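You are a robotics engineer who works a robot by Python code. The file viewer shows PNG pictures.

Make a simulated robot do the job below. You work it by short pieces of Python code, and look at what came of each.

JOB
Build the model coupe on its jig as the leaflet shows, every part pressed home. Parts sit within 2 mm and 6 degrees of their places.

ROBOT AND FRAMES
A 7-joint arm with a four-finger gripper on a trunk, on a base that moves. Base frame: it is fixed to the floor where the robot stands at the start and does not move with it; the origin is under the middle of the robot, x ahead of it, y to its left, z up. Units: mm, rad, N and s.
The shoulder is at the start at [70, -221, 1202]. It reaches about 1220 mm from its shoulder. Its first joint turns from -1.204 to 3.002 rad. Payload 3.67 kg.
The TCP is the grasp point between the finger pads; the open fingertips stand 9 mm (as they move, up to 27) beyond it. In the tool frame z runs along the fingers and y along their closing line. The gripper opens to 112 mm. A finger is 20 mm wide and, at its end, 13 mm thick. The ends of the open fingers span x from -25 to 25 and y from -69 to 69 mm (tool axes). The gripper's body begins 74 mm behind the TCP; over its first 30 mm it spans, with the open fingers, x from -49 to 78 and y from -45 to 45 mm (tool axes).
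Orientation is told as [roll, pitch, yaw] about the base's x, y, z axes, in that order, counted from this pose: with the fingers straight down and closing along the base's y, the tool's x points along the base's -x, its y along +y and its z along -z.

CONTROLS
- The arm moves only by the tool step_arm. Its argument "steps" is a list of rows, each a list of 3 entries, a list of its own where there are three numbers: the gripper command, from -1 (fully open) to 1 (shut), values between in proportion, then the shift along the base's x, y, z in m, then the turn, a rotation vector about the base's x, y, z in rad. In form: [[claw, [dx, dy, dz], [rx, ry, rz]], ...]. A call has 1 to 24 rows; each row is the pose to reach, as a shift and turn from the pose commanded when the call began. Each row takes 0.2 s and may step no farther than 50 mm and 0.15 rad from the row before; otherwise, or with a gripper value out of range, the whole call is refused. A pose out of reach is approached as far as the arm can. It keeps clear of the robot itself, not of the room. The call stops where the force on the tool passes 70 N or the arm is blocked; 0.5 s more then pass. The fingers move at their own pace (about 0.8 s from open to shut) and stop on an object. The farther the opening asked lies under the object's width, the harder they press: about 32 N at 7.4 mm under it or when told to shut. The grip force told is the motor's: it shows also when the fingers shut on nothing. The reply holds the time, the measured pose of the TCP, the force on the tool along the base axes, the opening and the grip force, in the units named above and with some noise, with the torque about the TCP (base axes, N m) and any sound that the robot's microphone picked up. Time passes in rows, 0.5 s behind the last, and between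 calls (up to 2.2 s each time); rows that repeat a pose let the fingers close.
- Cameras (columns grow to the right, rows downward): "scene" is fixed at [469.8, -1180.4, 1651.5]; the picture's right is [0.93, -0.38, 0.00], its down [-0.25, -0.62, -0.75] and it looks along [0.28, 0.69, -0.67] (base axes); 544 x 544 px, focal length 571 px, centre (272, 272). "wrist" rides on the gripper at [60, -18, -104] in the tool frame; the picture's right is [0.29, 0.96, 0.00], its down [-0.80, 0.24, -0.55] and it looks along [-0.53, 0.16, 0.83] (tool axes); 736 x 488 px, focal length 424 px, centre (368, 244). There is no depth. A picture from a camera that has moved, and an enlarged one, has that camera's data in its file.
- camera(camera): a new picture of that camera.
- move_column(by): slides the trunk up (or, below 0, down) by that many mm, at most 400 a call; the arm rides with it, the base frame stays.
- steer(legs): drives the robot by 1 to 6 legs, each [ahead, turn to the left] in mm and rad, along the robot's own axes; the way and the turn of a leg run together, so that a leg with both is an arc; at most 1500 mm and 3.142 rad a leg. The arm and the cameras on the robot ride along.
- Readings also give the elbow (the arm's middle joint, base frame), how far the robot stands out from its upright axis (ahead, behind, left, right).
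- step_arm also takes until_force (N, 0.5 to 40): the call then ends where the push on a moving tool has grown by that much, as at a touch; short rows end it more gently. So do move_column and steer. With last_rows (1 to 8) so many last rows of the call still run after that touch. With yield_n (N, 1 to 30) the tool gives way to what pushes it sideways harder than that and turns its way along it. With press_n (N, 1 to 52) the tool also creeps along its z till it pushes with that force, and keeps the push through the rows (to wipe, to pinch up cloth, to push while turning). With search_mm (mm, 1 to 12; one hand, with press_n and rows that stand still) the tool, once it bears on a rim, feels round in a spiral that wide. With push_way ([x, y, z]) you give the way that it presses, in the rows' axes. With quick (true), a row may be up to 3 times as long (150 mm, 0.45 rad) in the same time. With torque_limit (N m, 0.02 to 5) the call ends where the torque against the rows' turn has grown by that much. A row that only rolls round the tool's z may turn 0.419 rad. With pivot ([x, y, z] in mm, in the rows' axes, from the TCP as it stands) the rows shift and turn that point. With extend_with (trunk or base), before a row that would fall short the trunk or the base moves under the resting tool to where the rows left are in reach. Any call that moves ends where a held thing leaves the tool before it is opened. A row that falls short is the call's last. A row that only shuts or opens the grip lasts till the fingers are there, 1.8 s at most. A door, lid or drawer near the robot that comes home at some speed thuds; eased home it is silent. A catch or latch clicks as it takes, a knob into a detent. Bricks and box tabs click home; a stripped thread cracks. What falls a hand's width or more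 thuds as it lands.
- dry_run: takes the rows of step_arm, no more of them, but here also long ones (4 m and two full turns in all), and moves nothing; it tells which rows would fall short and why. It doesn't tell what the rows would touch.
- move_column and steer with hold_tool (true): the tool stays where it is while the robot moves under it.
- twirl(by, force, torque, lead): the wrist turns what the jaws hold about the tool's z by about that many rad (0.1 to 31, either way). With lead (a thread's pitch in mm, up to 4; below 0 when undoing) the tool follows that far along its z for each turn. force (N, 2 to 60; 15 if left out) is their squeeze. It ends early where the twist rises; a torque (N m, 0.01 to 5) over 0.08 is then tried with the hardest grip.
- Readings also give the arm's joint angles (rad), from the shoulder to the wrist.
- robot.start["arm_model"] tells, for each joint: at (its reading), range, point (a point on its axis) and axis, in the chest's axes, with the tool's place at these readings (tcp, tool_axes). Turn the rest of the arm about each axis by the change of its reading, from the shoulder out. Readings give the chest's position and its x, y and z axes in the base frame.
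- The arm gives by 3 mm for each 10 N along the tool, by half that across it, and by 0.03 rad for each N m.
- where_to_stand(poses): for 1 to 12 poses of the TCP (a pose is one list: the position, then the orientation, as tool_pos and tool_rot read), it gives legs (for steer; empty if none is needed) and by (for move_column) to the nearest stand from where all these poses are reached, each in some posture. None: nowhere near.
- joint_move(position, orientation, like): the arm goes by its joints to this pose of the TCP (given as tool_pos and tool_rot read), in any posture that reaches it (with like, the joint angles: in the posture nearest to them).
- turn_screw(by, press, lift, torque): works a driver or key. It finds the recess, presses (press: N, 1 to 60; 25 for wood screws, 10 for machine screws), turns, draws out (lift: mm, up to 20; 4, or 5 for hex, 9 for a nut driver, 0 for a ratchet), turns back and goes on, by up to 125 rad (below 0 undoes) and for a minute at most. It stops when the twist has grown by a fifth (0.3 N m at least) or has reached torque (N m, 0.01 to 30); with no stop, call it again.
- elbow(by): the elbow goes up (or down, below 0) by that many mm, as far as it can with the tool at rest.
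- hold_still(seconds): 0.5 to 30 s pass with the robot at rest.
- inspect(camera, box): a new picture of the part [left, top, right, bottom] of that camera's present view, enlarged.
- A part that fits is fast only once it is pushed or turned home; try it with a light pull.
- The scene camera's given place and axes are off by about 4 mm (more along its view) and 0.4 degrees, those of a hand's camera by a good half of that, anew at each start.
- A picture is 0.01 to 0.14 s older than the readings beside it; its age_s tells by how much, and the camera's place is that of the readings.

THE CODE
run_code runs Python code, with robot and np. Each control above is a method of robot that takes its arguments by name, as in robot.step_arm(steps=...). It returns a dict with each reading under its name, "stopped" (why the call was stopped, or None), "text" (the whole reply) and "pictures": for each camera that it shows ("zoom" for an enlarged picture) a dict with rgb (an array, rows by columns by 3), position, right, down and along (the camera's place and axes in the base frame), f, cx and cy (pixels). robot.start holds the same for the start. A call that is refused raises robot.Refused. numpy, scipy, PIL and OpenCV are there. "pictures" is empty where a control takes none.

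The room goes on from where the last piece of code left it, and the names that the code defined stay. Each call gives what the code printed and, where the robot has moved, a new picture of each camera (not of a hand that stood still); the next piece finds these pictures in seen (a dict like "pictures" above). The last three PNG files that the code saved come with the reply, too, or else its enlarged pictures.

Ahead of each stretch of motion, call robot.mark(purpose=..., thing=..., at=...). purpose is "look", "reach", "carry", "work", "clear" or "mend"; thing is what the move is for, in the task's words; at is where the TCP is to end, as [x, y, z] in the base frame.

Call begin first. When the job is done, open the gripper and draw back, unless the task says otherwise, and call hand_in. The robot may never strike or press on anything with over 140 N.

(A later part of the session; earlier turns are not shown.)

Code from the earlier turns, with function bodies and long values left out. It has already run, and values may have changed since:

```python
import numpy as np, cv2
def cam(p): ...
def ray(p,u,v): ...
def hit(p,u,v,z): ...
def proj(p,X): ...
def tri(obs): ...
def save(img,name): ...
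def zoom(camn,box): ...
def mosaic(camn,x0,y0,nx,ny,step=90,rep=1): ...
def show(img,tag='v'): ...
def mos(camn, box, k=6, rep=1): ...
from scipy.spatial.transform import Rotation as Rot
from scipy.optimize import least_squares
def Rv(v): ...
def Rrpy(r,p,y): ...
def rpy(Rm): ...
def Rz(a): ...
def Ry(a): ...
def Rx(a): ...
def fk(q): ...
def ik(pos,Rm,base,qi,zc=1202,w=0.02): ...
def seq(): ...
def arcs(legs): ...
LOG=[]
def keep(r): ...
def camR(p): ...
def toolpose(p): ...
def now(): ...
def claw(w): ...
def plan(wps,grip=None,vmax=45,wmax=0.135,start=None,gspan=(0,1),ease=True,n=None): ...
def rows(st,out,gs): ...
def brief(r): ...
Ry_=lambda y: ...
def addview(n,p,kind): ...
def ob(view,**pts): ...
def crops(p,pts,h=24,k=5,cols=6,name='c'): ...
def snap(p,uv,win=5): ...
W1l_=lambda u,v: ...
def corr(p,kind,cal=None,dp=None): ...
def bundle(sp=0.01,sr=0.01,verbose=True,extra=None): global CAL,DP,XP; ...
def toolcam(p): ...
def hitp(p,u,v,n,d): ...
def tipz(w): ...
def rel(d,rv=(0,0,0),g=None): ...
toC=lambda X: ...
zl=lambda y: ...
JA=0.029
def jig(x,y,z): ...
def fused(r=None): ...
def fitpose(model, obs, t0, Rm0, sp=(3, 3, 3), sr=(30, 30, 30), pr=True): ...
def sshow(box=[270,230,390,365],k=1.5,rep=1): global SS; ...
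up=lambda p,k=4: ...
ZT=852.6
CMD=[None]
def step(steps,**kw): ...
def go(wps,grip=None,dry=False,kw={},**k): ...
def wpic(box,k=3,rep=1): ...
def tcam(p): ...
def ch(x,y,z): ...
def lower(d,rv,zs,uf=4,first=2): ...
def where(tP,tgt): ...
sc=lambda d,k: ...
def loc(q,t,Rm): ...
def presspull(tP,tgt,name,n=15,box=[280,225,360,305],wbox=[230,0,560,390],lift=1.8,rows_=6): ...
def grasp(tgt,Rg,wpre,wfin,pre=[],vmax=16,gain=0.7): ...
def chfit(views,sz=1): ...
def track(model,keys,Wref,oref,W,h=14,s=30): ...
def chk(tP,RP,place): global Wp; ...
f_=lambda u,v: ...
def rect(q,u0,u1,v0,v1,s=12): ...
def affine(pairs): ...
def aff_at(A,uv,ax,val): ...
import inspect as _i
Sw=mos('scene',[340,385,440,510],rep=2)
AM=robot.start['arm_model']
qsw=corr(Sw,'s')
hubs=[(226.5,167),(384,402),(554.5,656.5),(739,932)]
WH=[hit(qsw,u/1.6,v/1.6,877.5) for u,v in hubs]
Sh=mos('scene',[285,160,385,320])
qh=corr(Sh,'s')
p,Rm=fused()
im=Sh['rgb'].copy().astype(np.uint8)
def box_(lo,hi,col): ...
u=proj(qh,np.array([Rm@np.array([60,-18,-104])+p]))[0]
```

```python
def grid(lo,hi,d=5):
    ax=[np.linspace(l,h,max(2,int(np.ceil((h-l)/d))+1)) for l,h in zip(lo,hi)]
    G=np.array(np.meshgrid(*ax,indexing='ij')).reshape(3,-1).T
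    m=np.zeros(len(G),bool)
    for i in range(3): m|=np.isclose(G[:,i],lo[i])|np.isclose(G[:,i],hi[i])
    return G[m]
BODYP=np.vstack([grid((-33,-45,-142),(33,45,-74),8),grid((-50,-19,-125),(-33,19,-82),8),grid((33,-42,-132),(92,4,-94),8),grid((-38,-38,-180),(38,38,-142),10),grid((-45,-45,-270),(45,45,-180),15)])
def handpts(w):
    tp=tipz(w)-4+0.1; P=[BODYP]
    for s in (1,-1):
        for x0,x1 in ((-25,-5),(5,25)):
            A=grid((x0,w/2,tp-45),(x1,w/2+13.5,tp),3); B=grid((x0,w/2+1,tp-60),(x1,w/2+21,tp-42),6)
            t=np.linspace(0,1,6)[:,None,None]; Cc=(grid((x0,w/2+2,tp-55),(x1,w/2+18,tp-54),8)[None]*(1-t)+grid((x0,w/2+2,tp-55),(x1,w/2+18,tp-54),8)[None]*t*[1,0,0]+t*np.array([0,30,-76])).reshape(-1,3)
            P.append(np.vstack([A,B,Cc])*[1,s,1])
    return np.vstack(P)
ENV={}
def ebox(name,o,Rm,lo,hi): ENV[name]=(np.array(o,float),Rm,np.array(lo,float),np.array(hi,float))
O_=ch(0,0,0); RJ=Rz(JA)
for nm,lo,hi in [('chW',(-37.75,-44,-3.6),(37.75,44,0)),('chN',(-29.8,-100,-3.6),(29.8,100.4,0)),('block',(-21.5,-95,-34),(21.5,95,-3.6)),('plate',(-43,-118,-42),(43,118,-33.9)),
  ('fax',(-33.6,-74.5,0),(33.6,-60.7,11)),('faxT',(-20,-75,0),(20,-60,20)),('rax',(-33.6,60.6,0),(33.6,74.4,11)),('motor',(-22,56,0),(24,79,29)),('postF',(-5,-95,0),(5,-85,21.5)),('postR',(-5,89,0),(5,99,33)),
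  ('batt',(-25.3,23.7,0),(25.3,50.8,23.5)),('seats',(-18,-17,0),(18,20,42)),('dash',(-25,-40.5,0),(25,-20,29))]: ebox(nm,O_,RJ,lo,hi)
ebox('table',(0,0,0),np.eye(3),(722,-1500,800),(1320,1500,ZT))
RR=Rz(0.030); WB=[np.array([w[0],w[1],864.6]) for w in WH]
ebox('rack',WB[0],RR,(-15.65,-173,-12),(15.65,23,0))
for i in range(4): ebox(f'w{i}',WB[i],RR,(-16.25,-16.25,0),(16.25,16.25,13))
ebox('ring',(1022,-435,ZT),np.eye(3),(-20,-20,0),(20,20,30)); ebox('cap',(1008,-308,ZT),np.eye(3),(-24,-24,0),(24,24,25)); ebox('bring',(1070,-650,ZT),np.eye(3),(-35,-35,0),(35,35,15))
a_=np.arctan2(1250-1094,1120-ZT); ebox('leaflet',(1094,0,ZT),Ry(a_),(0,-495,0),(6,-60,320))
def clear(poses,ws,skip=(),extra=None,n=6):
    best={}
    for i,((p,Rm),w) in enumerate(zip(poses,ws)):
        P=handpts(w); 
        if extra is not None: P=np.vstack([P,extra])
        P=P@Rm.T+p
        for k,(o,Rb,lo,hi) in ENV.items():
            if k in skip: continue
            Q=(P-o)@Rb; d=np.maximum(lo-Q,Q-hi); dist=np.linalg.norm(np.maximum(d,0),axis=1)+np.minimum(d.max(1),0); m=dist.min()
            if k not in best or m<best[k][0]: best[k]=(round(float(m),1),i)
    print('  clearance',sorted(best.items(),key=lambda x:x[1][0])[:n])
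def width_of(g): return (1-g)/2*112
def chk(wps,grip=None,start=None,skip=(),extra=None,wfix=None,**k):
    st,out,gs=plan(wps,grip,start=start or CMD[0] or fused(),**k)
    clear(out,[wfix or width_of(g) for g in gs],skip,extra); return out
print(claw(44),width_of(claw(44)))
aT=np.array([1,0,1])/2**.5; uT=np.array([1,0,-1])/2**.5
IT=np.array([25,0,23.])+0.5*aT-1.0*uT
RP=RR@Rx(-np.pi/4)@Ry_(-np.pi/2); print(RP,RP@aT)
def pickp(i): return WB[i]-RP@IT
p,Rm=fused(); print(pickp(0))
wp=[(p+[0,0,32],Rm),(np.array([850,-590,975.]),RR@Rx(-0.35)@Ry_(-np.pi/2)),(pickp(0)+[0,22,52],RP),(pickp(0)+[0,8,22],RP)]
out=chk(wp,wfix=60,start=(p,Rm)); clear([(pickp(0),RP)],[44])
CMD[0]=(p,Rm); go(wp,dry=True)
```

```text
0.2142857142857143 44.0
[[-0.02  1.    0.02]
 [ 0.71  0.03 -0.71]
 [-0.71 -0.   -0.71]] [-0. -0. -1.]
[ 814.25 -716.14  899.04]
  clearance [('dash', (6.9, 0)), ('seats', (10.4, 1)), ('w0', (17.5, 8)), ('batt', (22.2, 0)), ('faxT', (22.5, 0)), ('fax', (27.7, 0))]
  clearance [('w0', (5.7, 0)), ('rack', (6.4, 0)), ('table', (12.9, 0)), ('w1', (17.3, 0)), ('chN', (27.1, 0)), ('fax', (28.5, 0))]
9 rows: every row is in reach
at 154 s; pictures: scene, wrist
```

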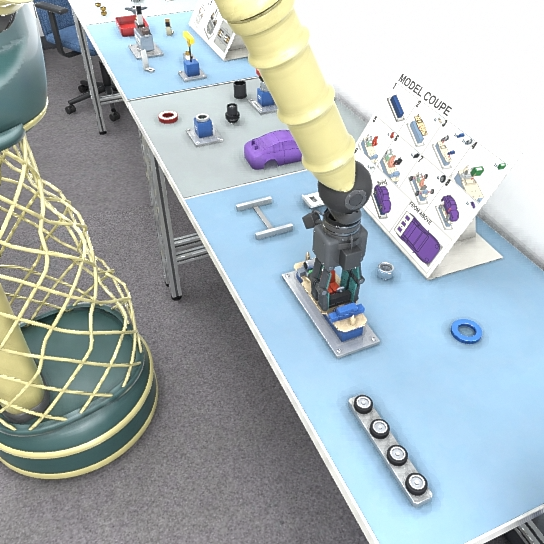

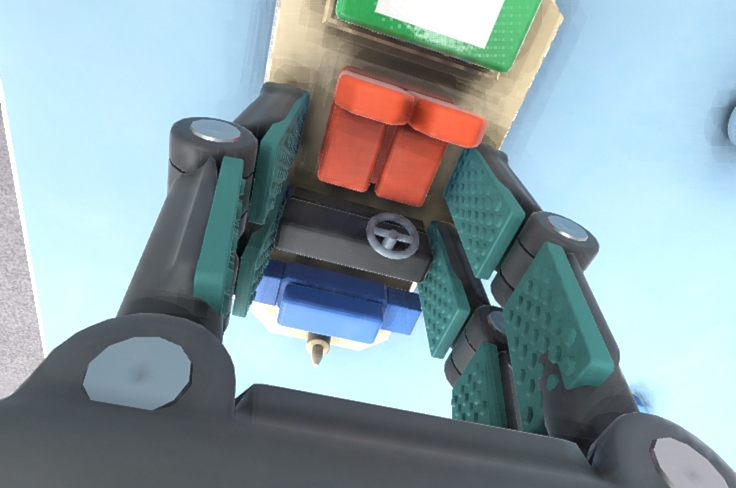

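```python
RN=RJ@Ry(-np.pi/4)@Ry_(-np.pi); RF=RJ@Ry(np.pi/4)@Ry_(0)
print(RN@aT,RF@aT,RN@uT,RF@uT)
HZ=6.0
def insp(side,yy,gap=0): 
    Rm=RN if side<0 else RF
    return ch(side*(34+gap),yy,HZ)-Rm@IT,Rm
for side in (-1,1):
    for yy in (-67.6,67.5):
        pp,Rm_=insp(side,yy); print(side,yy,pp); clear([(pp,Rm_)],[32]); clear([(pp,Rm_)],[42])
def midR(A,B,f=0.5): return Rv(Rot.from_matrix(B@A.T).as_rotvec()*f)@A
for side in (-1,1):
  for yy in (-67.6,67.5):
    pp,Rm_=insp(side,yy,20)
    w2=wp+[(pickp(0),RP),(pickp(0)+[0,0,30],RP),((pickp(0)+pp)/2+[side*20,0,60],midR(RP,Rm_)),(pp,Rm_),insp(side,yy)]
    go(w2,dry=True)
```

```text
[1.   0.03 0.  ] [-1.   -0.03  0.  ] [-0.  0.  1.] [0. 0. 1.]
-1 -67.6 [ 800.71 -548.05  900.19]
  clearance [('chW', (3.0, 0)), ('chN', (8.4, 0)), ('fax', (9.1, 0)), ('dash', (9.5, 0)), ('table', (13.6, 0)), ('block', (16.8, 0))]
  clearance [('chW', (3.4, 0)), ('chN', (8.8, 0)), ('dash', (9.8, 0)), ('table', (14.0, 0)), ('fax', (14.2, 0)), ('block', (17.2, 0))]
-1 67.5 [ 796.79 -413.01  900.19]
  clearance [('chW', (3.0, 0)), ('chN', (8.4, 0)), ('rax', (9.1, 0)), ('batt', (9.2, 0)), ('motor', (13.3, 0)), ('table', (13.6, 0))]
  clearance [('chW', (3.4, 0)), ('chN', (8.8, 0)), ('batt', (9.5, 0)), ('table', (14.0, 0)), ('rax', (14.2, 0)), ('motor', (16.0, 0))]
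1 -67.6 [ 937.54 -544.08  900.19]
  clearance [('chW', (3.0, 0)), ('chN', (8.4, 0)), ('fax', (9.1, 0)), ('dash', (9.5, 0)), ('table', (13.6, 0)), ('block', (16.8, 0))]
  clearance [('chW', (3.4, 0)), ('chN', (8.8, 0)), ('dash', (9.8, 0)), ('table', (14.0, 0)), ('fax', (14.2, 0)), ('block', (17.2, 0))]
1 67.5 [ 933.62 -409.04  900.19]
  clearance [('chW', (3.0, 0)), ('chN', (8.4, 0)), ('rax', (9.1, 0)), ('batt', (9.2, 0)), ('motor', (11.4, 0)), ('table', (13.6, 0))]
  clearance [('chW', (3.4, 0)), ('chN', (8.8, 0)), ('batt', (9.5, 0)), ('table', (14.0, 0)), ('rax', (14.2, 0)), ('motor', (14.4, 0))]
26 rows: every row is in reach
26 rows: every row is in reach
26 rows: every row is in reach
26 rows: every row is in reach
at 154 s; pictures: scene, wrist
```

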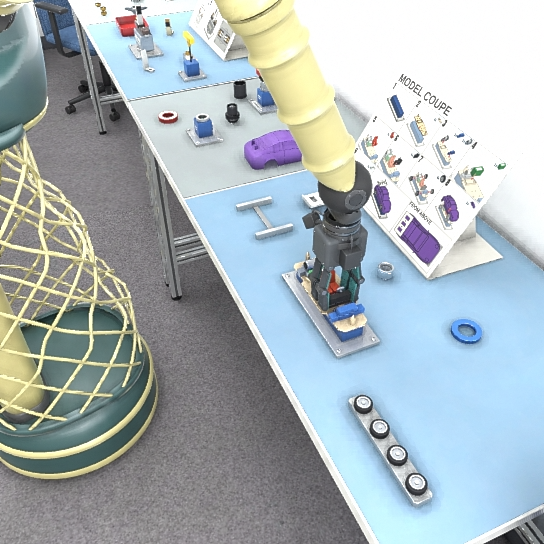

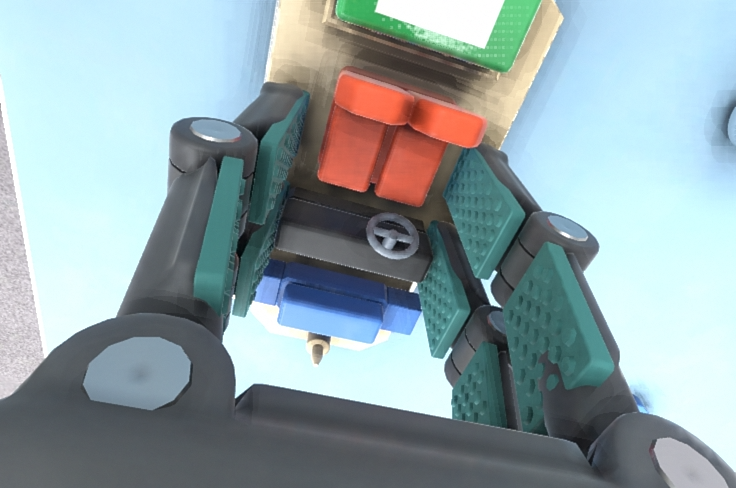

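```python
p,Rm=fused()
robot.mark(purpose='clear',thing='dashboard',at=[*map(float,p+[0,0,32])])
r=step([rel([0,1.0,-1.5]),rel([0,1.2,-1.8],g=claw(60)),rel([0,1.2,-1.8],g=claw(62))])
p,Rm=fused(); CMD[0]=(p,Rm)
robot.mark(purpose='reach',thing='wheel',at=[*map(float,pickp(0))])
wp=[(p+[0,0,34],Rm),(np.array([850,-590,978.]),RR@Rx(-0.35)@Ry_(-np.pi/2)),(pickp(0)+[0,22,52],RP),(pickp(0)+[0,8,22],RP)]
go(wp,grip=claw(46),gspan=(0.35,0.8),vmax=40)
Ww=wpic([250,0,560,300],3,rep=2); show(Ww['rgb']); sshow([280,250,400,440],1.2)
```

```text
stopped: None | t 155.1 pos [868.4, -499.0, 925.6] rot [0.002, 0.006, -1.547] F [0.0, 0.1, 0.0] T [0.02, -0.02, 0.02] w 60.0 g 0.1 q [2.627, 1.035, -0.616, 1.772, 2.244, 0.433, -1.641] elbow [638.7, -445.9, 1581.3]
  >> joints allow a turn about the tool's z of: [5.061, -1.571]
  stopped: None | t 159.1 pos [815.4, -706.3, 921.9] rot [-0.008, -0.795, -1.532] F [0.1, 0.0, -0.2] T [0.0, -0.01, -0.01] w 46.0 g 0.0 q [1.566, 0.419, -0.962, 1.67, 2.532, -0.318, -1.119] elbow [899.7, -162.1, 1351.7]
  >> joints allow a turn about the tool's z of: [4.538, -3.84]
  true [ 814.95 -706.5   921.57] [   -7.6  -793.7 -1532.3] mrad; err [0.7  1.64 0.52] [-8.48  5.03  3.18]
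at 159 s; pictures: scene, wrist, v134.png, v135.png
```

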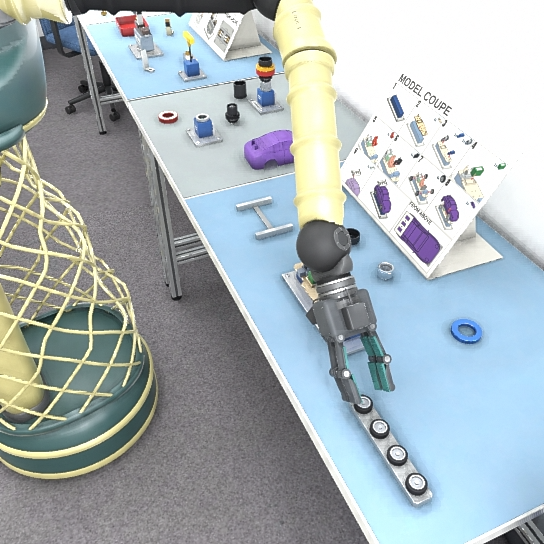

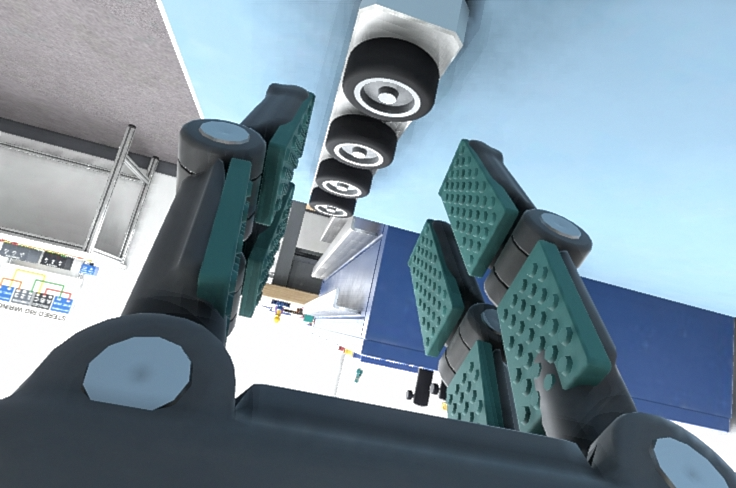

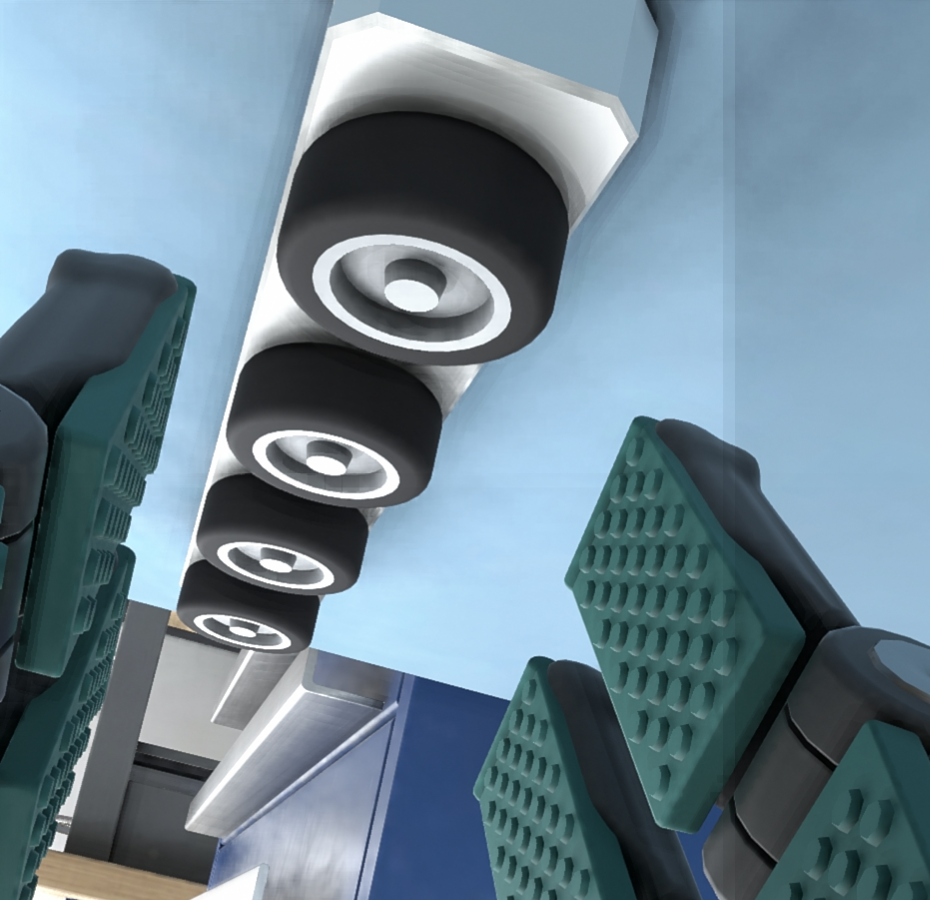

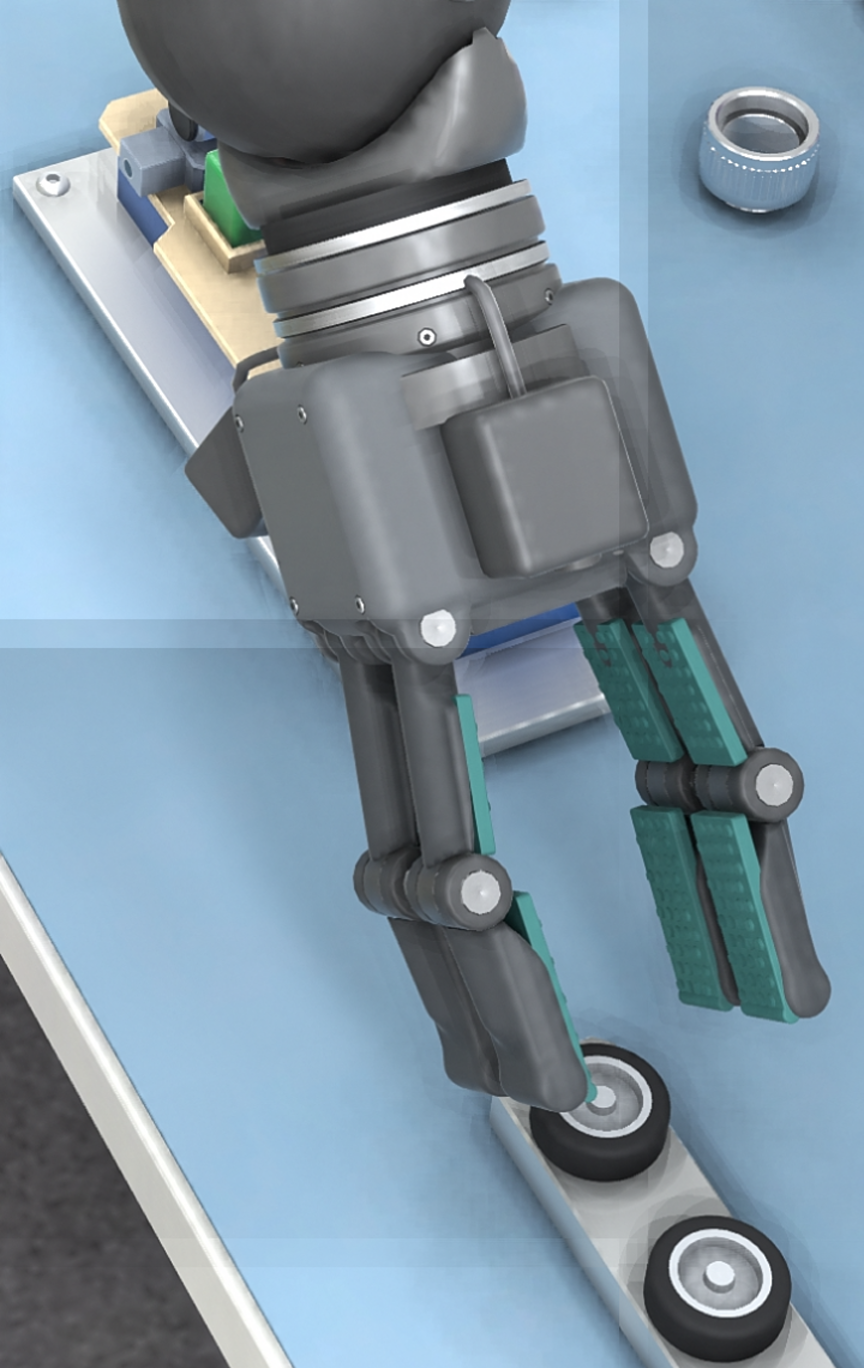

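```python
qW=corr(Ww,'w')
hw=[(411,295.5),(326,465),(275.5,566),(242,632)]
for a,b in zip(hubs,hw): print(tri([(qsw,a[0]/1.6,a[1]/1.6),(qW,*b)]))
print('rack corners',[tri([(qsw,a[0]/1.6,a[1]/1.6),(qW,*b)]) for a,b in [((83,156),(329,27)),((92,131),(380,12))]])
def circ(c,ax,r,n=72):
    ax=np.array(ax,float); e1=np.cross(ax,[0.3,0.5,0.8]); e1/=np.linalg.norm(e1); e2=np.cross(ax,e1); t=np.linspace(0,2*np.pi,n+1)
    return np.array(c)+r*(np.cos(t)[:,None]*e1+np.sin(t)[:,None]*e2)
def draw(im,q,X,col=(0,255,0),k=1):
    u=proj(q,X)*k; cv2.polylines(im,[np.round(u*16).astype(np.int32)],False,col,1,cv2.LINE_AA,4)
H0=tri([(qsw,hubs[0][0]/1.6,hubs[0][1]/1.6),(qW,*hw[0])])[0]
im=np.clip(255*(Ww['rgb']/255.)**0.6,0,255).astype(np.uint8)[:460,200:700]; im=cv2.resize(im,None,fx=2,fy=2,interpolation=cv2.INTER_CUBIC)
qq=dict(qW); qq['cx']=qW['cx']-200
for dz,r_,c in [(0,10.8,(0,255,0)),(-2.5,16,(255,0,0)),(-10.5,16,(255,0,0)),(-12.9,14,(255,255,0))]: draw(im,qq,circ(H0+[0,0,dz],[0,0,1],r_),c,2)
show(im)
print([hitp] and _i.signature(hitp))
qt=toolcam(Ww); print('pad corners',hit(qt,640,416,23.0),hit(qt,196,280,23.0))
```

```text
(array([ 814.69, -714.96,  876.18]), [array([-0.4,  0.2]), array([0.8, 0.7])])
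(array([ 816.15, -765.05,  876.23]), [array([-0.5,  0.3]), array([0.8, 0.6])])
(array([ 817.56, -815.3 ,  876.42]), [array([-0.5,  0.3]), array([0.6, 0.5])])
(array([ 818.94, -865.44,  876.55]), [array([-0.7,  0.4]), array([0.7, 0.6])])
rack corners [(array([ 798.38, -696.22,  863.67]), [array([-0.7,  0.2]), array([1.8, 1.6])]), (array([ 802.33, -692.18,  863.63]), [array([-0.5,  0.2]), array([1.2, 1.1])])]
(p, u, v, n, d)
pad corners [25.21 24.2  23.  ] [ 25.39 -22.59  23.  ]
at 159 s; pictures: v136.png
```

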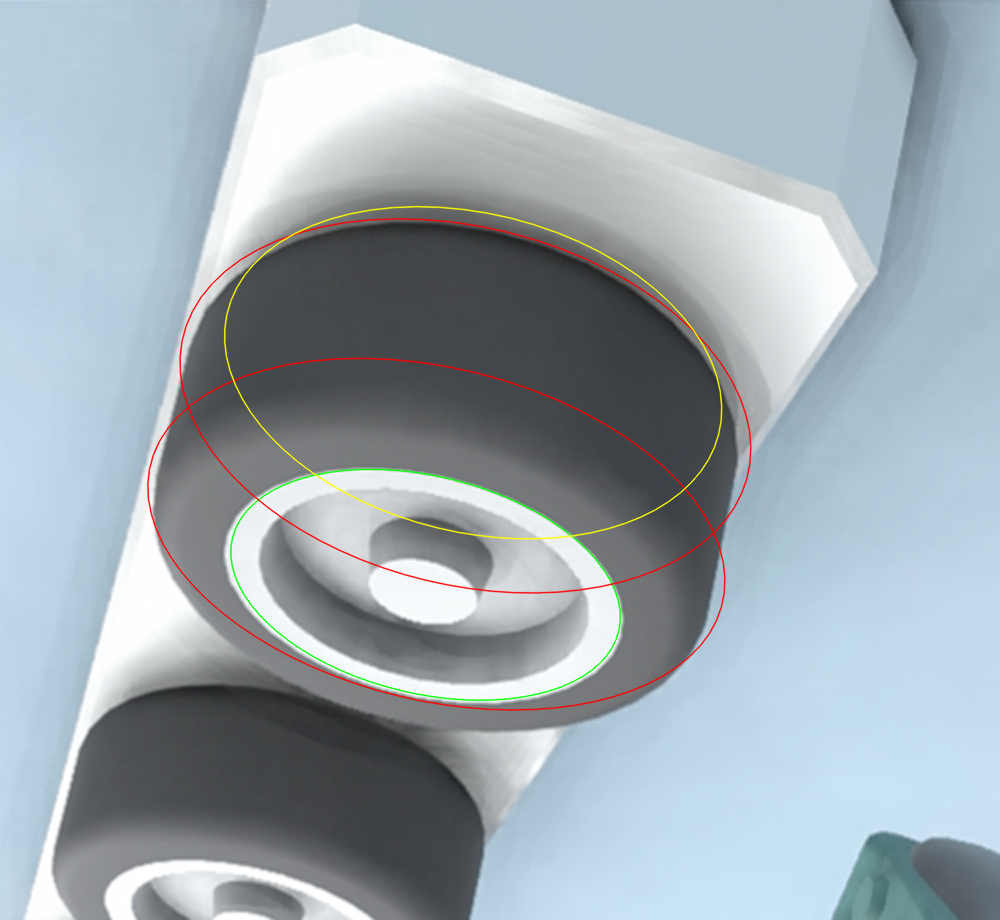

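```python
WB=[np.array(x) for x in ([814.6,-715.2,864.3],[816.05,-765.25,864.3],[817.5,-815.4,864.3],[818.9,-865.5,864.3])]
robot.mark(purpose='reach',thing='wheel',at=[*map(float,pickp(0))])
pg,Rg=grasp(pickp(0),RP,44,31.2,vmax=10)
print('inner face in tool',Rg.T@(WB[0]-pg),'wanted',IT)
Wg=wpic([280,40,500,240],4,rep=2); show(Wg['rgb']); sshow([330,370,400,440],2)
```

```text
stopped: None | t 160.2 pos [813.0, -715.6, 898.6] rot [0.003, -0.784, -1.542] F [-0.3, -0.7, 0.0] T [0.01, -0.02, 0.02] w 43.7 g 0.0 q [1.525, 0.44, -0.939, 1.627, 2.539, -0.318, -1.101] elbow [895.5, -172.9, 1330.1]
  >> joints allow a turn about the tool's z of: [4.538, -3.84]
  true [ 813.25 -715.04  899.56] [    1.8  -785.2 -1541.6] mrad; err [-1.37  0.57  0.82] [ 0.27 -1.24  0.46]
  stopped: None | t 161.5 pos [813.0, -716.0, 898.4] rot [-0.009, -0.785, -1.538] F [-0.6, -1.2, -0.1] T [0.0, -0.46, 0.26] w 31.6 g 31.5 q [1.531, 0.443, -0.935, 1.625, 2.529, -0.307, -1.101] elbow [894.3, -174.0, 1335.8]
  >> mean force: [-1.88, 0.15, -0.11]
  >> joints allow a turn about the tool's z of: [4.538, -3.84]
  grasp at [ 813.72 -715.25  898.77] [   -8.1   -784.42 -1538.88]
inner face in tool [24.36  1.08 24.37] wanted [24.65  0.   24.06]
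at 162 s; pictures: scene, wrist, v137.png, v138.png
```

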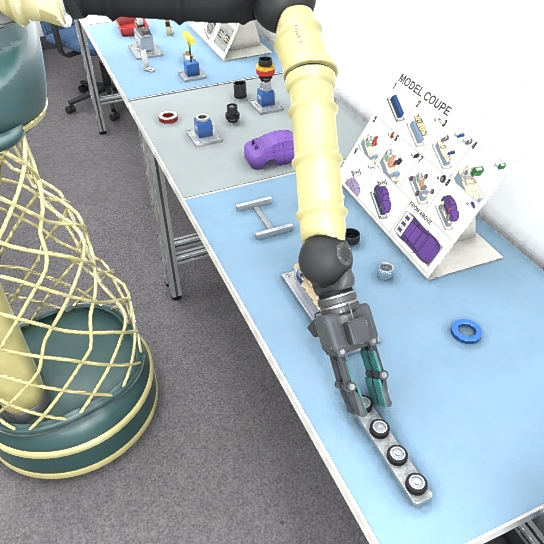

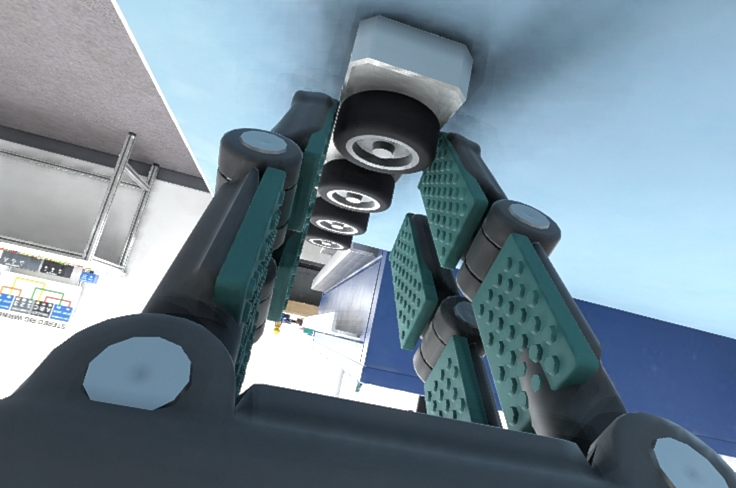

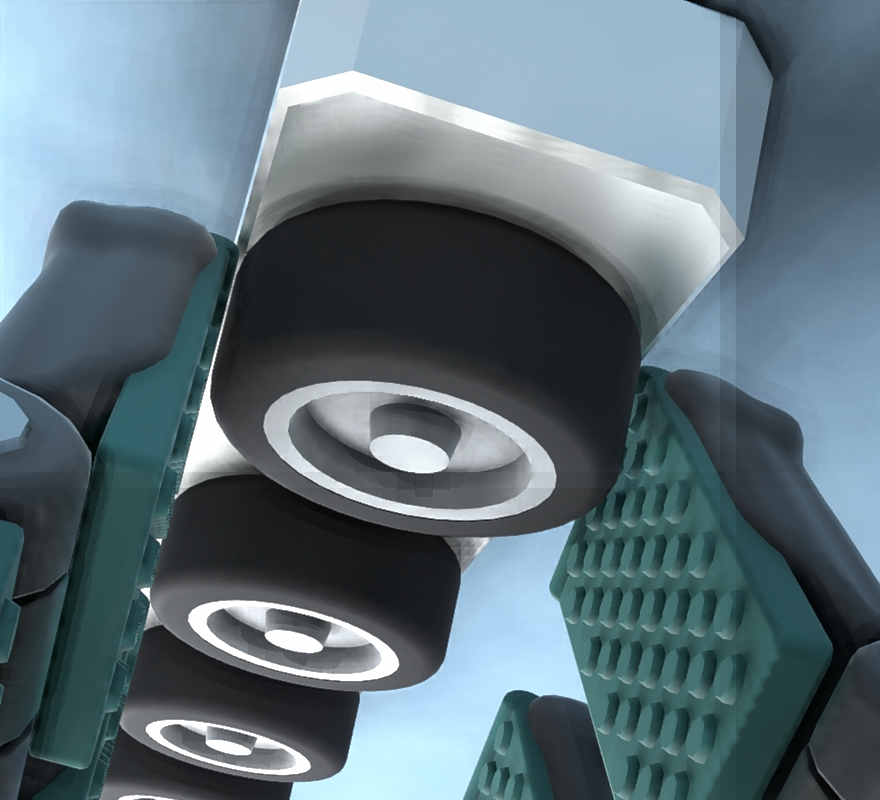

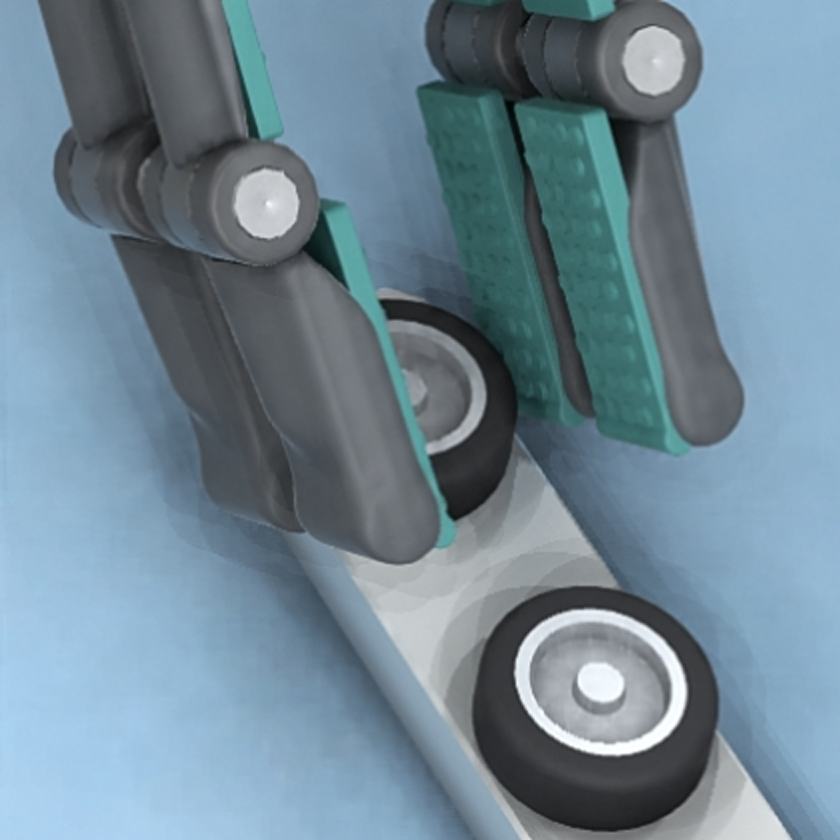

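```python
robot.mark(purpose='mend',thing='wheel',at=[*map(float,pickp(0)+[0,0,2.4])])
r=step([rel([0,0,0],g=claw(37)),rel([0.3,-0.3,1.4],g=claw(37)),rel([0.3,-0.3,2.4],g=claw(37)),rel([0.3,-0.3,2.4],g=claw(28)),rel([0.3,-0.3,2.4],g=claw(21)),rel([0.3,-0.3,2.4],g=claw(21))])
pg,Rg=fused(); print(pg,rpy(Rg)*1000,'inner face in tool',Rg.T@(WB[0]-pg))
Wg=wpic([280,40,500,240],4,rep=2); show(Wg['rgb'])
```

```text
stopped: None | t 163.3 pos [815.4, -715.7, 902.6] rot [-0.006, -0.783, -1.537] F [-2.5, 1.2, 0.1] T [0.06, 0.07, -0.04] w 30.7 g 29.2 q [1.539, 0.445, -0.937, 1.627, 2.522, -0.305, -1.1] elbow [893.9, -174.9, 1337.7]
  >> mean force: [-1.63, 1.12, 0.42]
  >> joints allow a turn about the tool's z of: [4.538, -3.84]
[ 815.77 -715.26  901.59] [   -6.04  -783.13 -1537.58] inner face in tool [26.38 -1.01 26.36]
at 163 s; pictures: scene, wrist, v139.png
```

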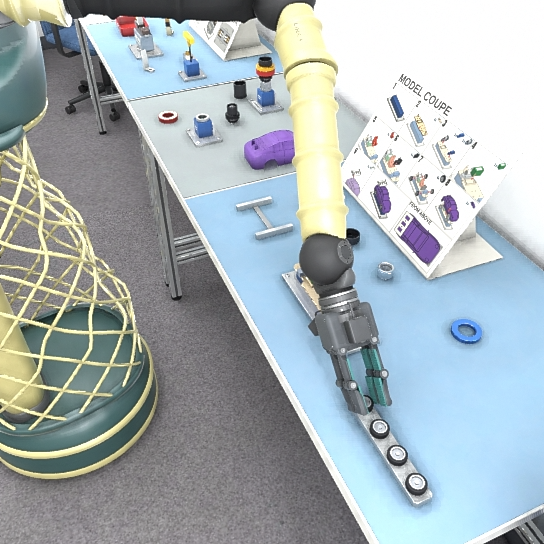

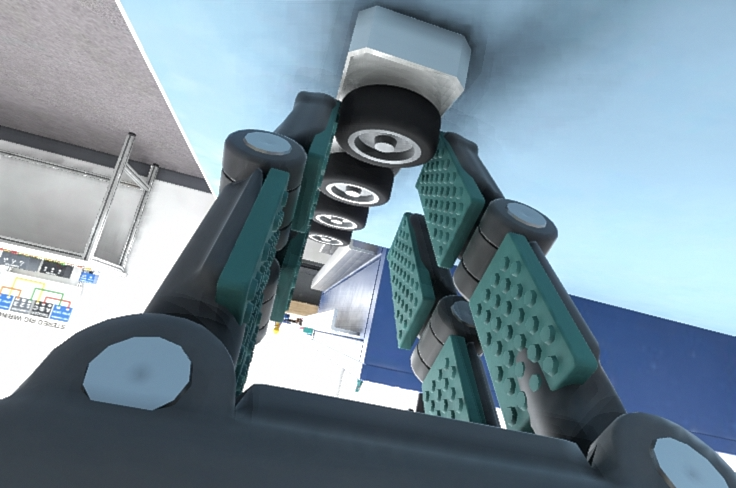

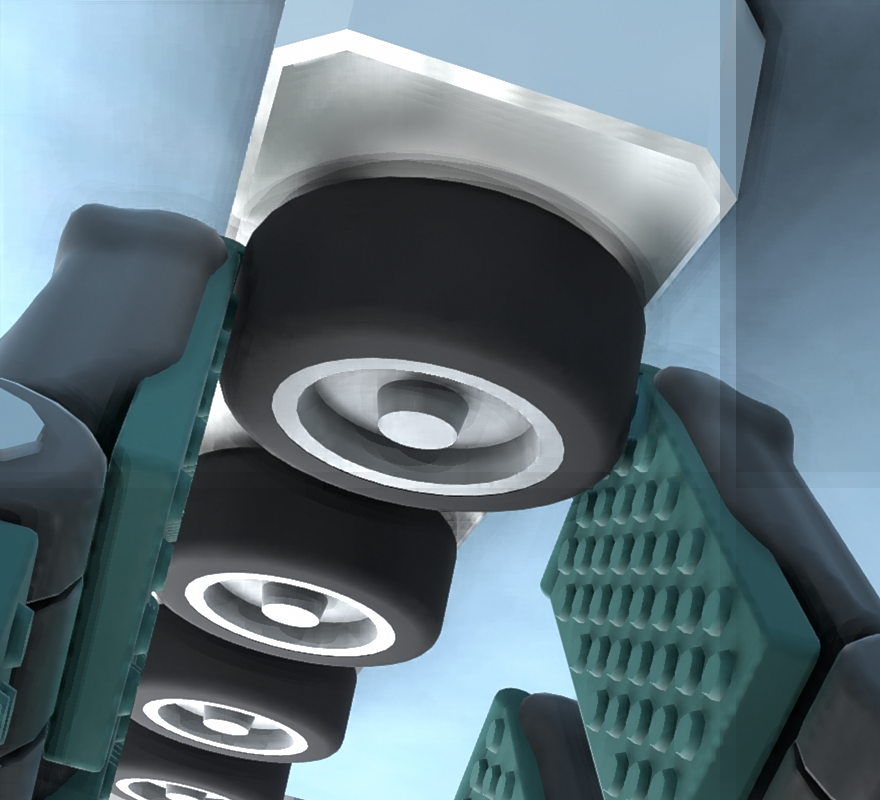

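```python
pp,_=insp(-1,-67.6)
robot.mark(purpose='carry',thing='wheel',at=[*map(float,pp)])
r=step([rel([-0.3,0,z]) for z in (3,8,13,18)],until_force=12)
Wl=wpic([280,20,500,220],4,rep=2); show(Wl['rgb']); sshow([335,365,395,425],2.5)
p,Rm=fused(); CMD[0]=(p,Rm)
WX=np.vstack([circ(IT+aT*(2.5-s),aT,15.6,24) for s in (0,6,12)]+[[IT+aT*14]])
wp=[(p+[-3,8,22],Rm),(np.array([785,-630,935.]),midR(RP,RN,0.55)),(insp(-1,-67.6,34)[0]+[0,-5,8],RN),(insp(-1,-67.6,19)[0],RN)]
chk(wp,extra=WX,wfix=31,skip=('w0',)); go(wp,dry=True)
```

```text
stopped: None | t 164.7 pos [815.4, -715.3, 920.0] rot [-0.003, -0.787, -1.54] F [-0.3, 1.1, 0.2] T [-0.01, -0.04, 0.01] w 30.7 g 29.2 q [1.571, 0.442, -0.956, 1.648, 2.501, -0.311, -1.098] elbow [897.0, -176.9, 1354.4]
  >> joints allow a turn about the tool's z of: [4.538, -3.84]
  clearance [('fax', (5.4, 16)), ('chN', (11.0, 16)), ('table', (13.6, 16)), ('chW', (15.5, 16)), ('faxT', (19.0, 16)), ('block', (20.0, 16))]
17 rows: every row is in reach
at 165 s; pictures: scene, wrist, v140.png, v141.png
```

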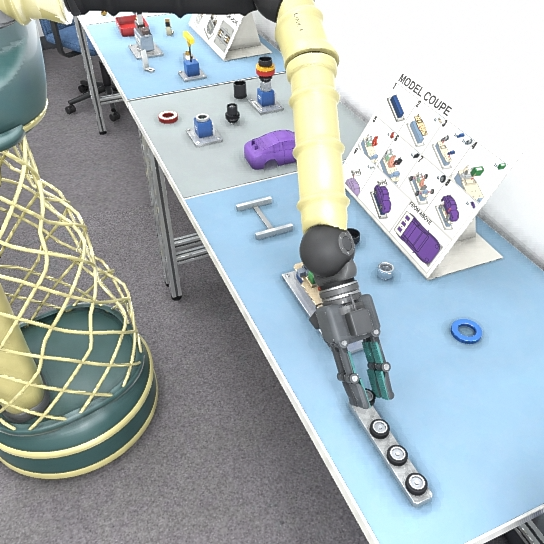

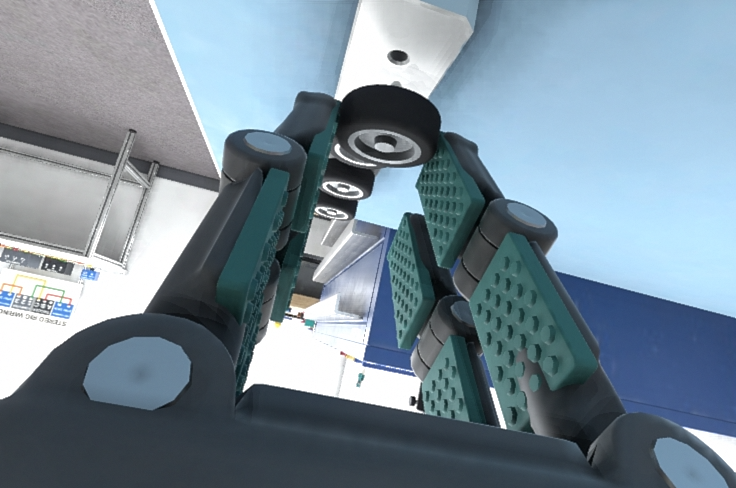

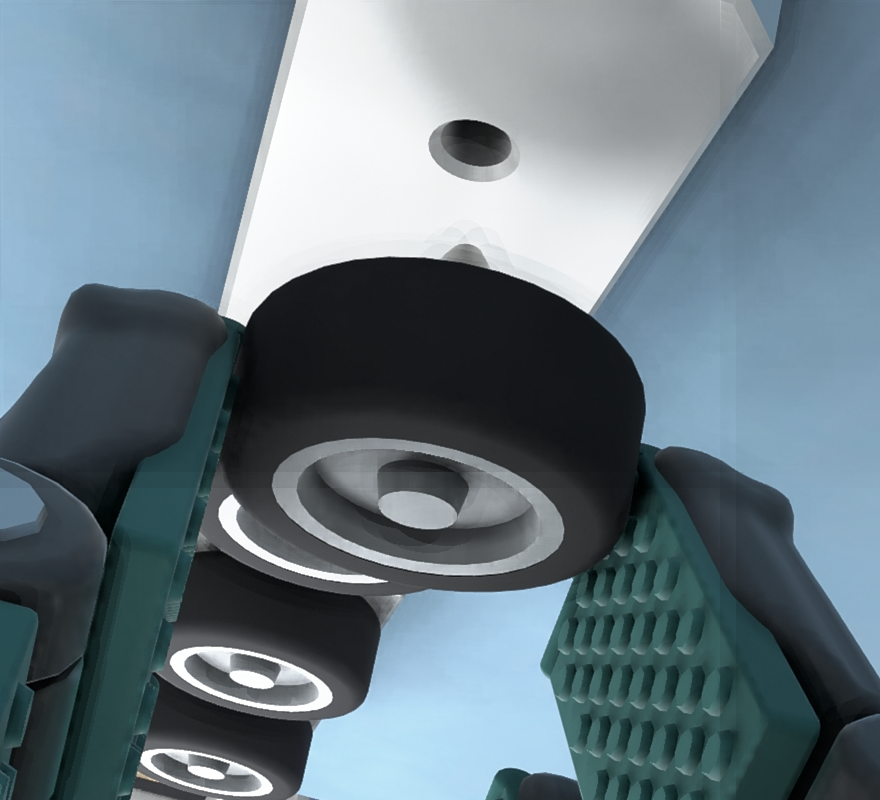

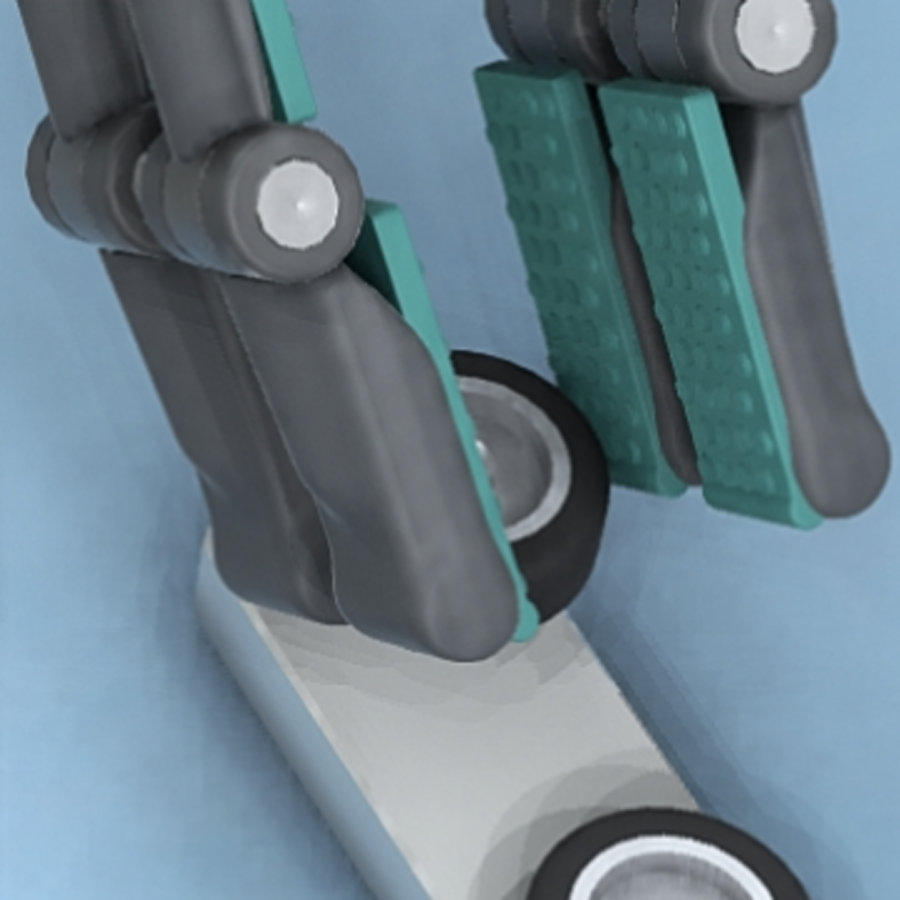

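```python
from scipy.ndimage import map_coordinates
def ringedges(W,q,c,ax,r,sign=-1,half=9,n=72):
    g=cv2.GaussianBlur(W['rgb'].astype(np.float32).mean(2),(0,0),0.8)
    U=proj(q,circ(c,ax,r,n))[:-1]; T=np.roll(U,-1,0)-np.roll(U,1,0); N=np.c_[T[:,1],-T[:,0]]; N/=np.linalg.norm(N,axis=1)[:,None]
    if np.mean(((U-U.mean(0))*N).sum(1))<0: N=-N
    s=np.arange(-half,half+.01,.25); E=[]
    for u,nn in zip(U,N):
        pts=u+s[:,None]*nn; v=map_coordinates(g,[pts[:,1],pts[:,0]],order=1); d=sign*np.gradient(v); i=d.argmax()
        if d[i]>1.5 and 0<i<len(s)-1: E.append(pts[i])
    return np.array(E)
def ringfit(W,q,c0,ax0,r=11.0,fitr=False,sp=(3,3,3),sa=0.05,its=(22,9,5),pr=True):
    c=np.array(c0,float); ax=np.array(ax0,float); ax0=ax.copy(); e1=np.cross(ax0,[0,1,0.01]); e1/=np.linalg.norm(e1); e2=np.cross(ax0,e1); x=np.zeros(6)
    for h in its:
        E=ringedges(W,q,c,ax,r+x[5],half=h); D=np.array([ray(q,*e) for e in E])
        def f(x):
            c=c0+x[:3]; ax=ax0+e1*x[3]+e2*x[4]; ax=ax/np.linalg.norm(ax)
            t=((c-q['position'])@ax)/(D@ax); X=q['position']+D*t[:,None]; V=X-c; Y=c+V/np.linalg.norm(V,axis=1)[:,None]*(r+x[5])
            return np.r_[np.linalg.norm(proj(q,Y)-E,axis=1)*np.sign(np.linalg.norm(V,axis=1)-r-x[5])/1.0,x[:3]/sp,x[3:5]/sa,x[5]/(1 if fitr else 1e-4)]
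        s=least_squares(f,x,loss='soft_l1'); x=s.x; c=c0+x[:3]; ax=ax0+e1*x[3]+e2*x[4]; ax/=np.linalg.norm(ax)
    if pr: print('  ring n',len(E),'rms',s.fun[:-6].std().round(2),'c',c,'ax',ax.round(3).tolist(),'r',round(r+x[5],3),'tilt mrad',(x[3:5]*1000).round(1))
    return c,ax
ringfit(Ww,qW,H0,[0,0,1.],fitr=True,sp=(.3,.3,.3),sa=0.05,its=(9,5))
qt=toolcam(Wl); c0=np.array([26.38,0.5,26.36])-11.9*aT
cW,aW=ringfit(Wl,qt,c0,aT,r=11.0,sp=(1,1,1))
print('hub from picture',hitp(qt,418,510,aT,cW@aT))
print('pin tip on mid plane',hitp(qt,466,246,np.array([0,1,0.]),cW[1]))
d=ray(qt,466,246); 
from numpy.linalg import lstsq
s_=lstsq(np.c_[d,-aW],cW-qt['position'],rcond=None)[0]; print('pin tip along axis',s_,'miss',qt['position']+d*s_[0]-cW-aW*s_[1])
```

```text
ring n 72 rms 0.23 c [ 814.6  -715.02  876.25] ax [0.001, -0.004, 1.0] r 11.011 tilt mrad [-0.8  3.7]
  ring n 72 rms 0.32 c [17.41  0.85 17.19] ax [0.714, -0.021, 0.7] r 11.0 tilt mrad [-9.2 21.3]
hub from picture [17.64  0.86 16.96]
pin tip on mid plane [32.41  0.85 37.84]
pin tip along axis [140.74  22.4 ] miss [-0.02 -0.15  0.01]
at 165 s; pictures: none, as the robot has not moved
```

```python
BY=np.array([0,-0.6,0])
def wpose(side,yy,gap,cW,aW,hz=None):
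    R0=RN if side<0 else RF; want=RJ@np.array([-side,0,0.]); have=R0@aW
    Rm=Rv(np.cross(have,want))@R0
    return ch(side*(34+gap),yy,HZ if hz is None else hz)-Rm@(cW+BY+12*aW),Rm
p,Rm=fused(); CMD[0]=(p,Rm)
p1,R1=wpose(-1,-67.6,18,cW,aW); print(p1,rpy(R1))
wp=[(p+[-3,8,22],Rm),(np.array([785,-630,935.]),midR(RP,R1,0.55)),(wpose(-1,-67.6,34,cW,aW)[0]+[0,-4,6],R1),(p1,R1)]
go(wp)
Wi=wpic([200,0,600,260],3,rep=2); show(Wi['rgb']); sshow([295,300,365,360],2.4,rep=2)
```

```text
[ 780.68 -547.86  900.67] [ 0.    0.78 -3.13]
  stopped: None | t 169.3 pos [780.1, -549.3, 900.1] rot [0.007, 0.772, -3.129] F [0.5, 0.1, 0.2] T [0.01, -0.03, -0.01] w 30.7 g 29.7 q [2.646, 1.108, -1.061, 1.93, 1.974, -0.787, 0.049] elbow [613.3, -473.8, 1545.5]
  >> joints allow a turn about the tool's z of: [2.967, -4.189]
  true [ 781.44 -549.3   900.07] [    6.2   772.4 -3129.4] mrad; err [ 0.76 -1.44 -0.6 ] [-4.36  3.54  0.13]
at 169 s; pictures: scene, wrist, v142.png, v143.png
```

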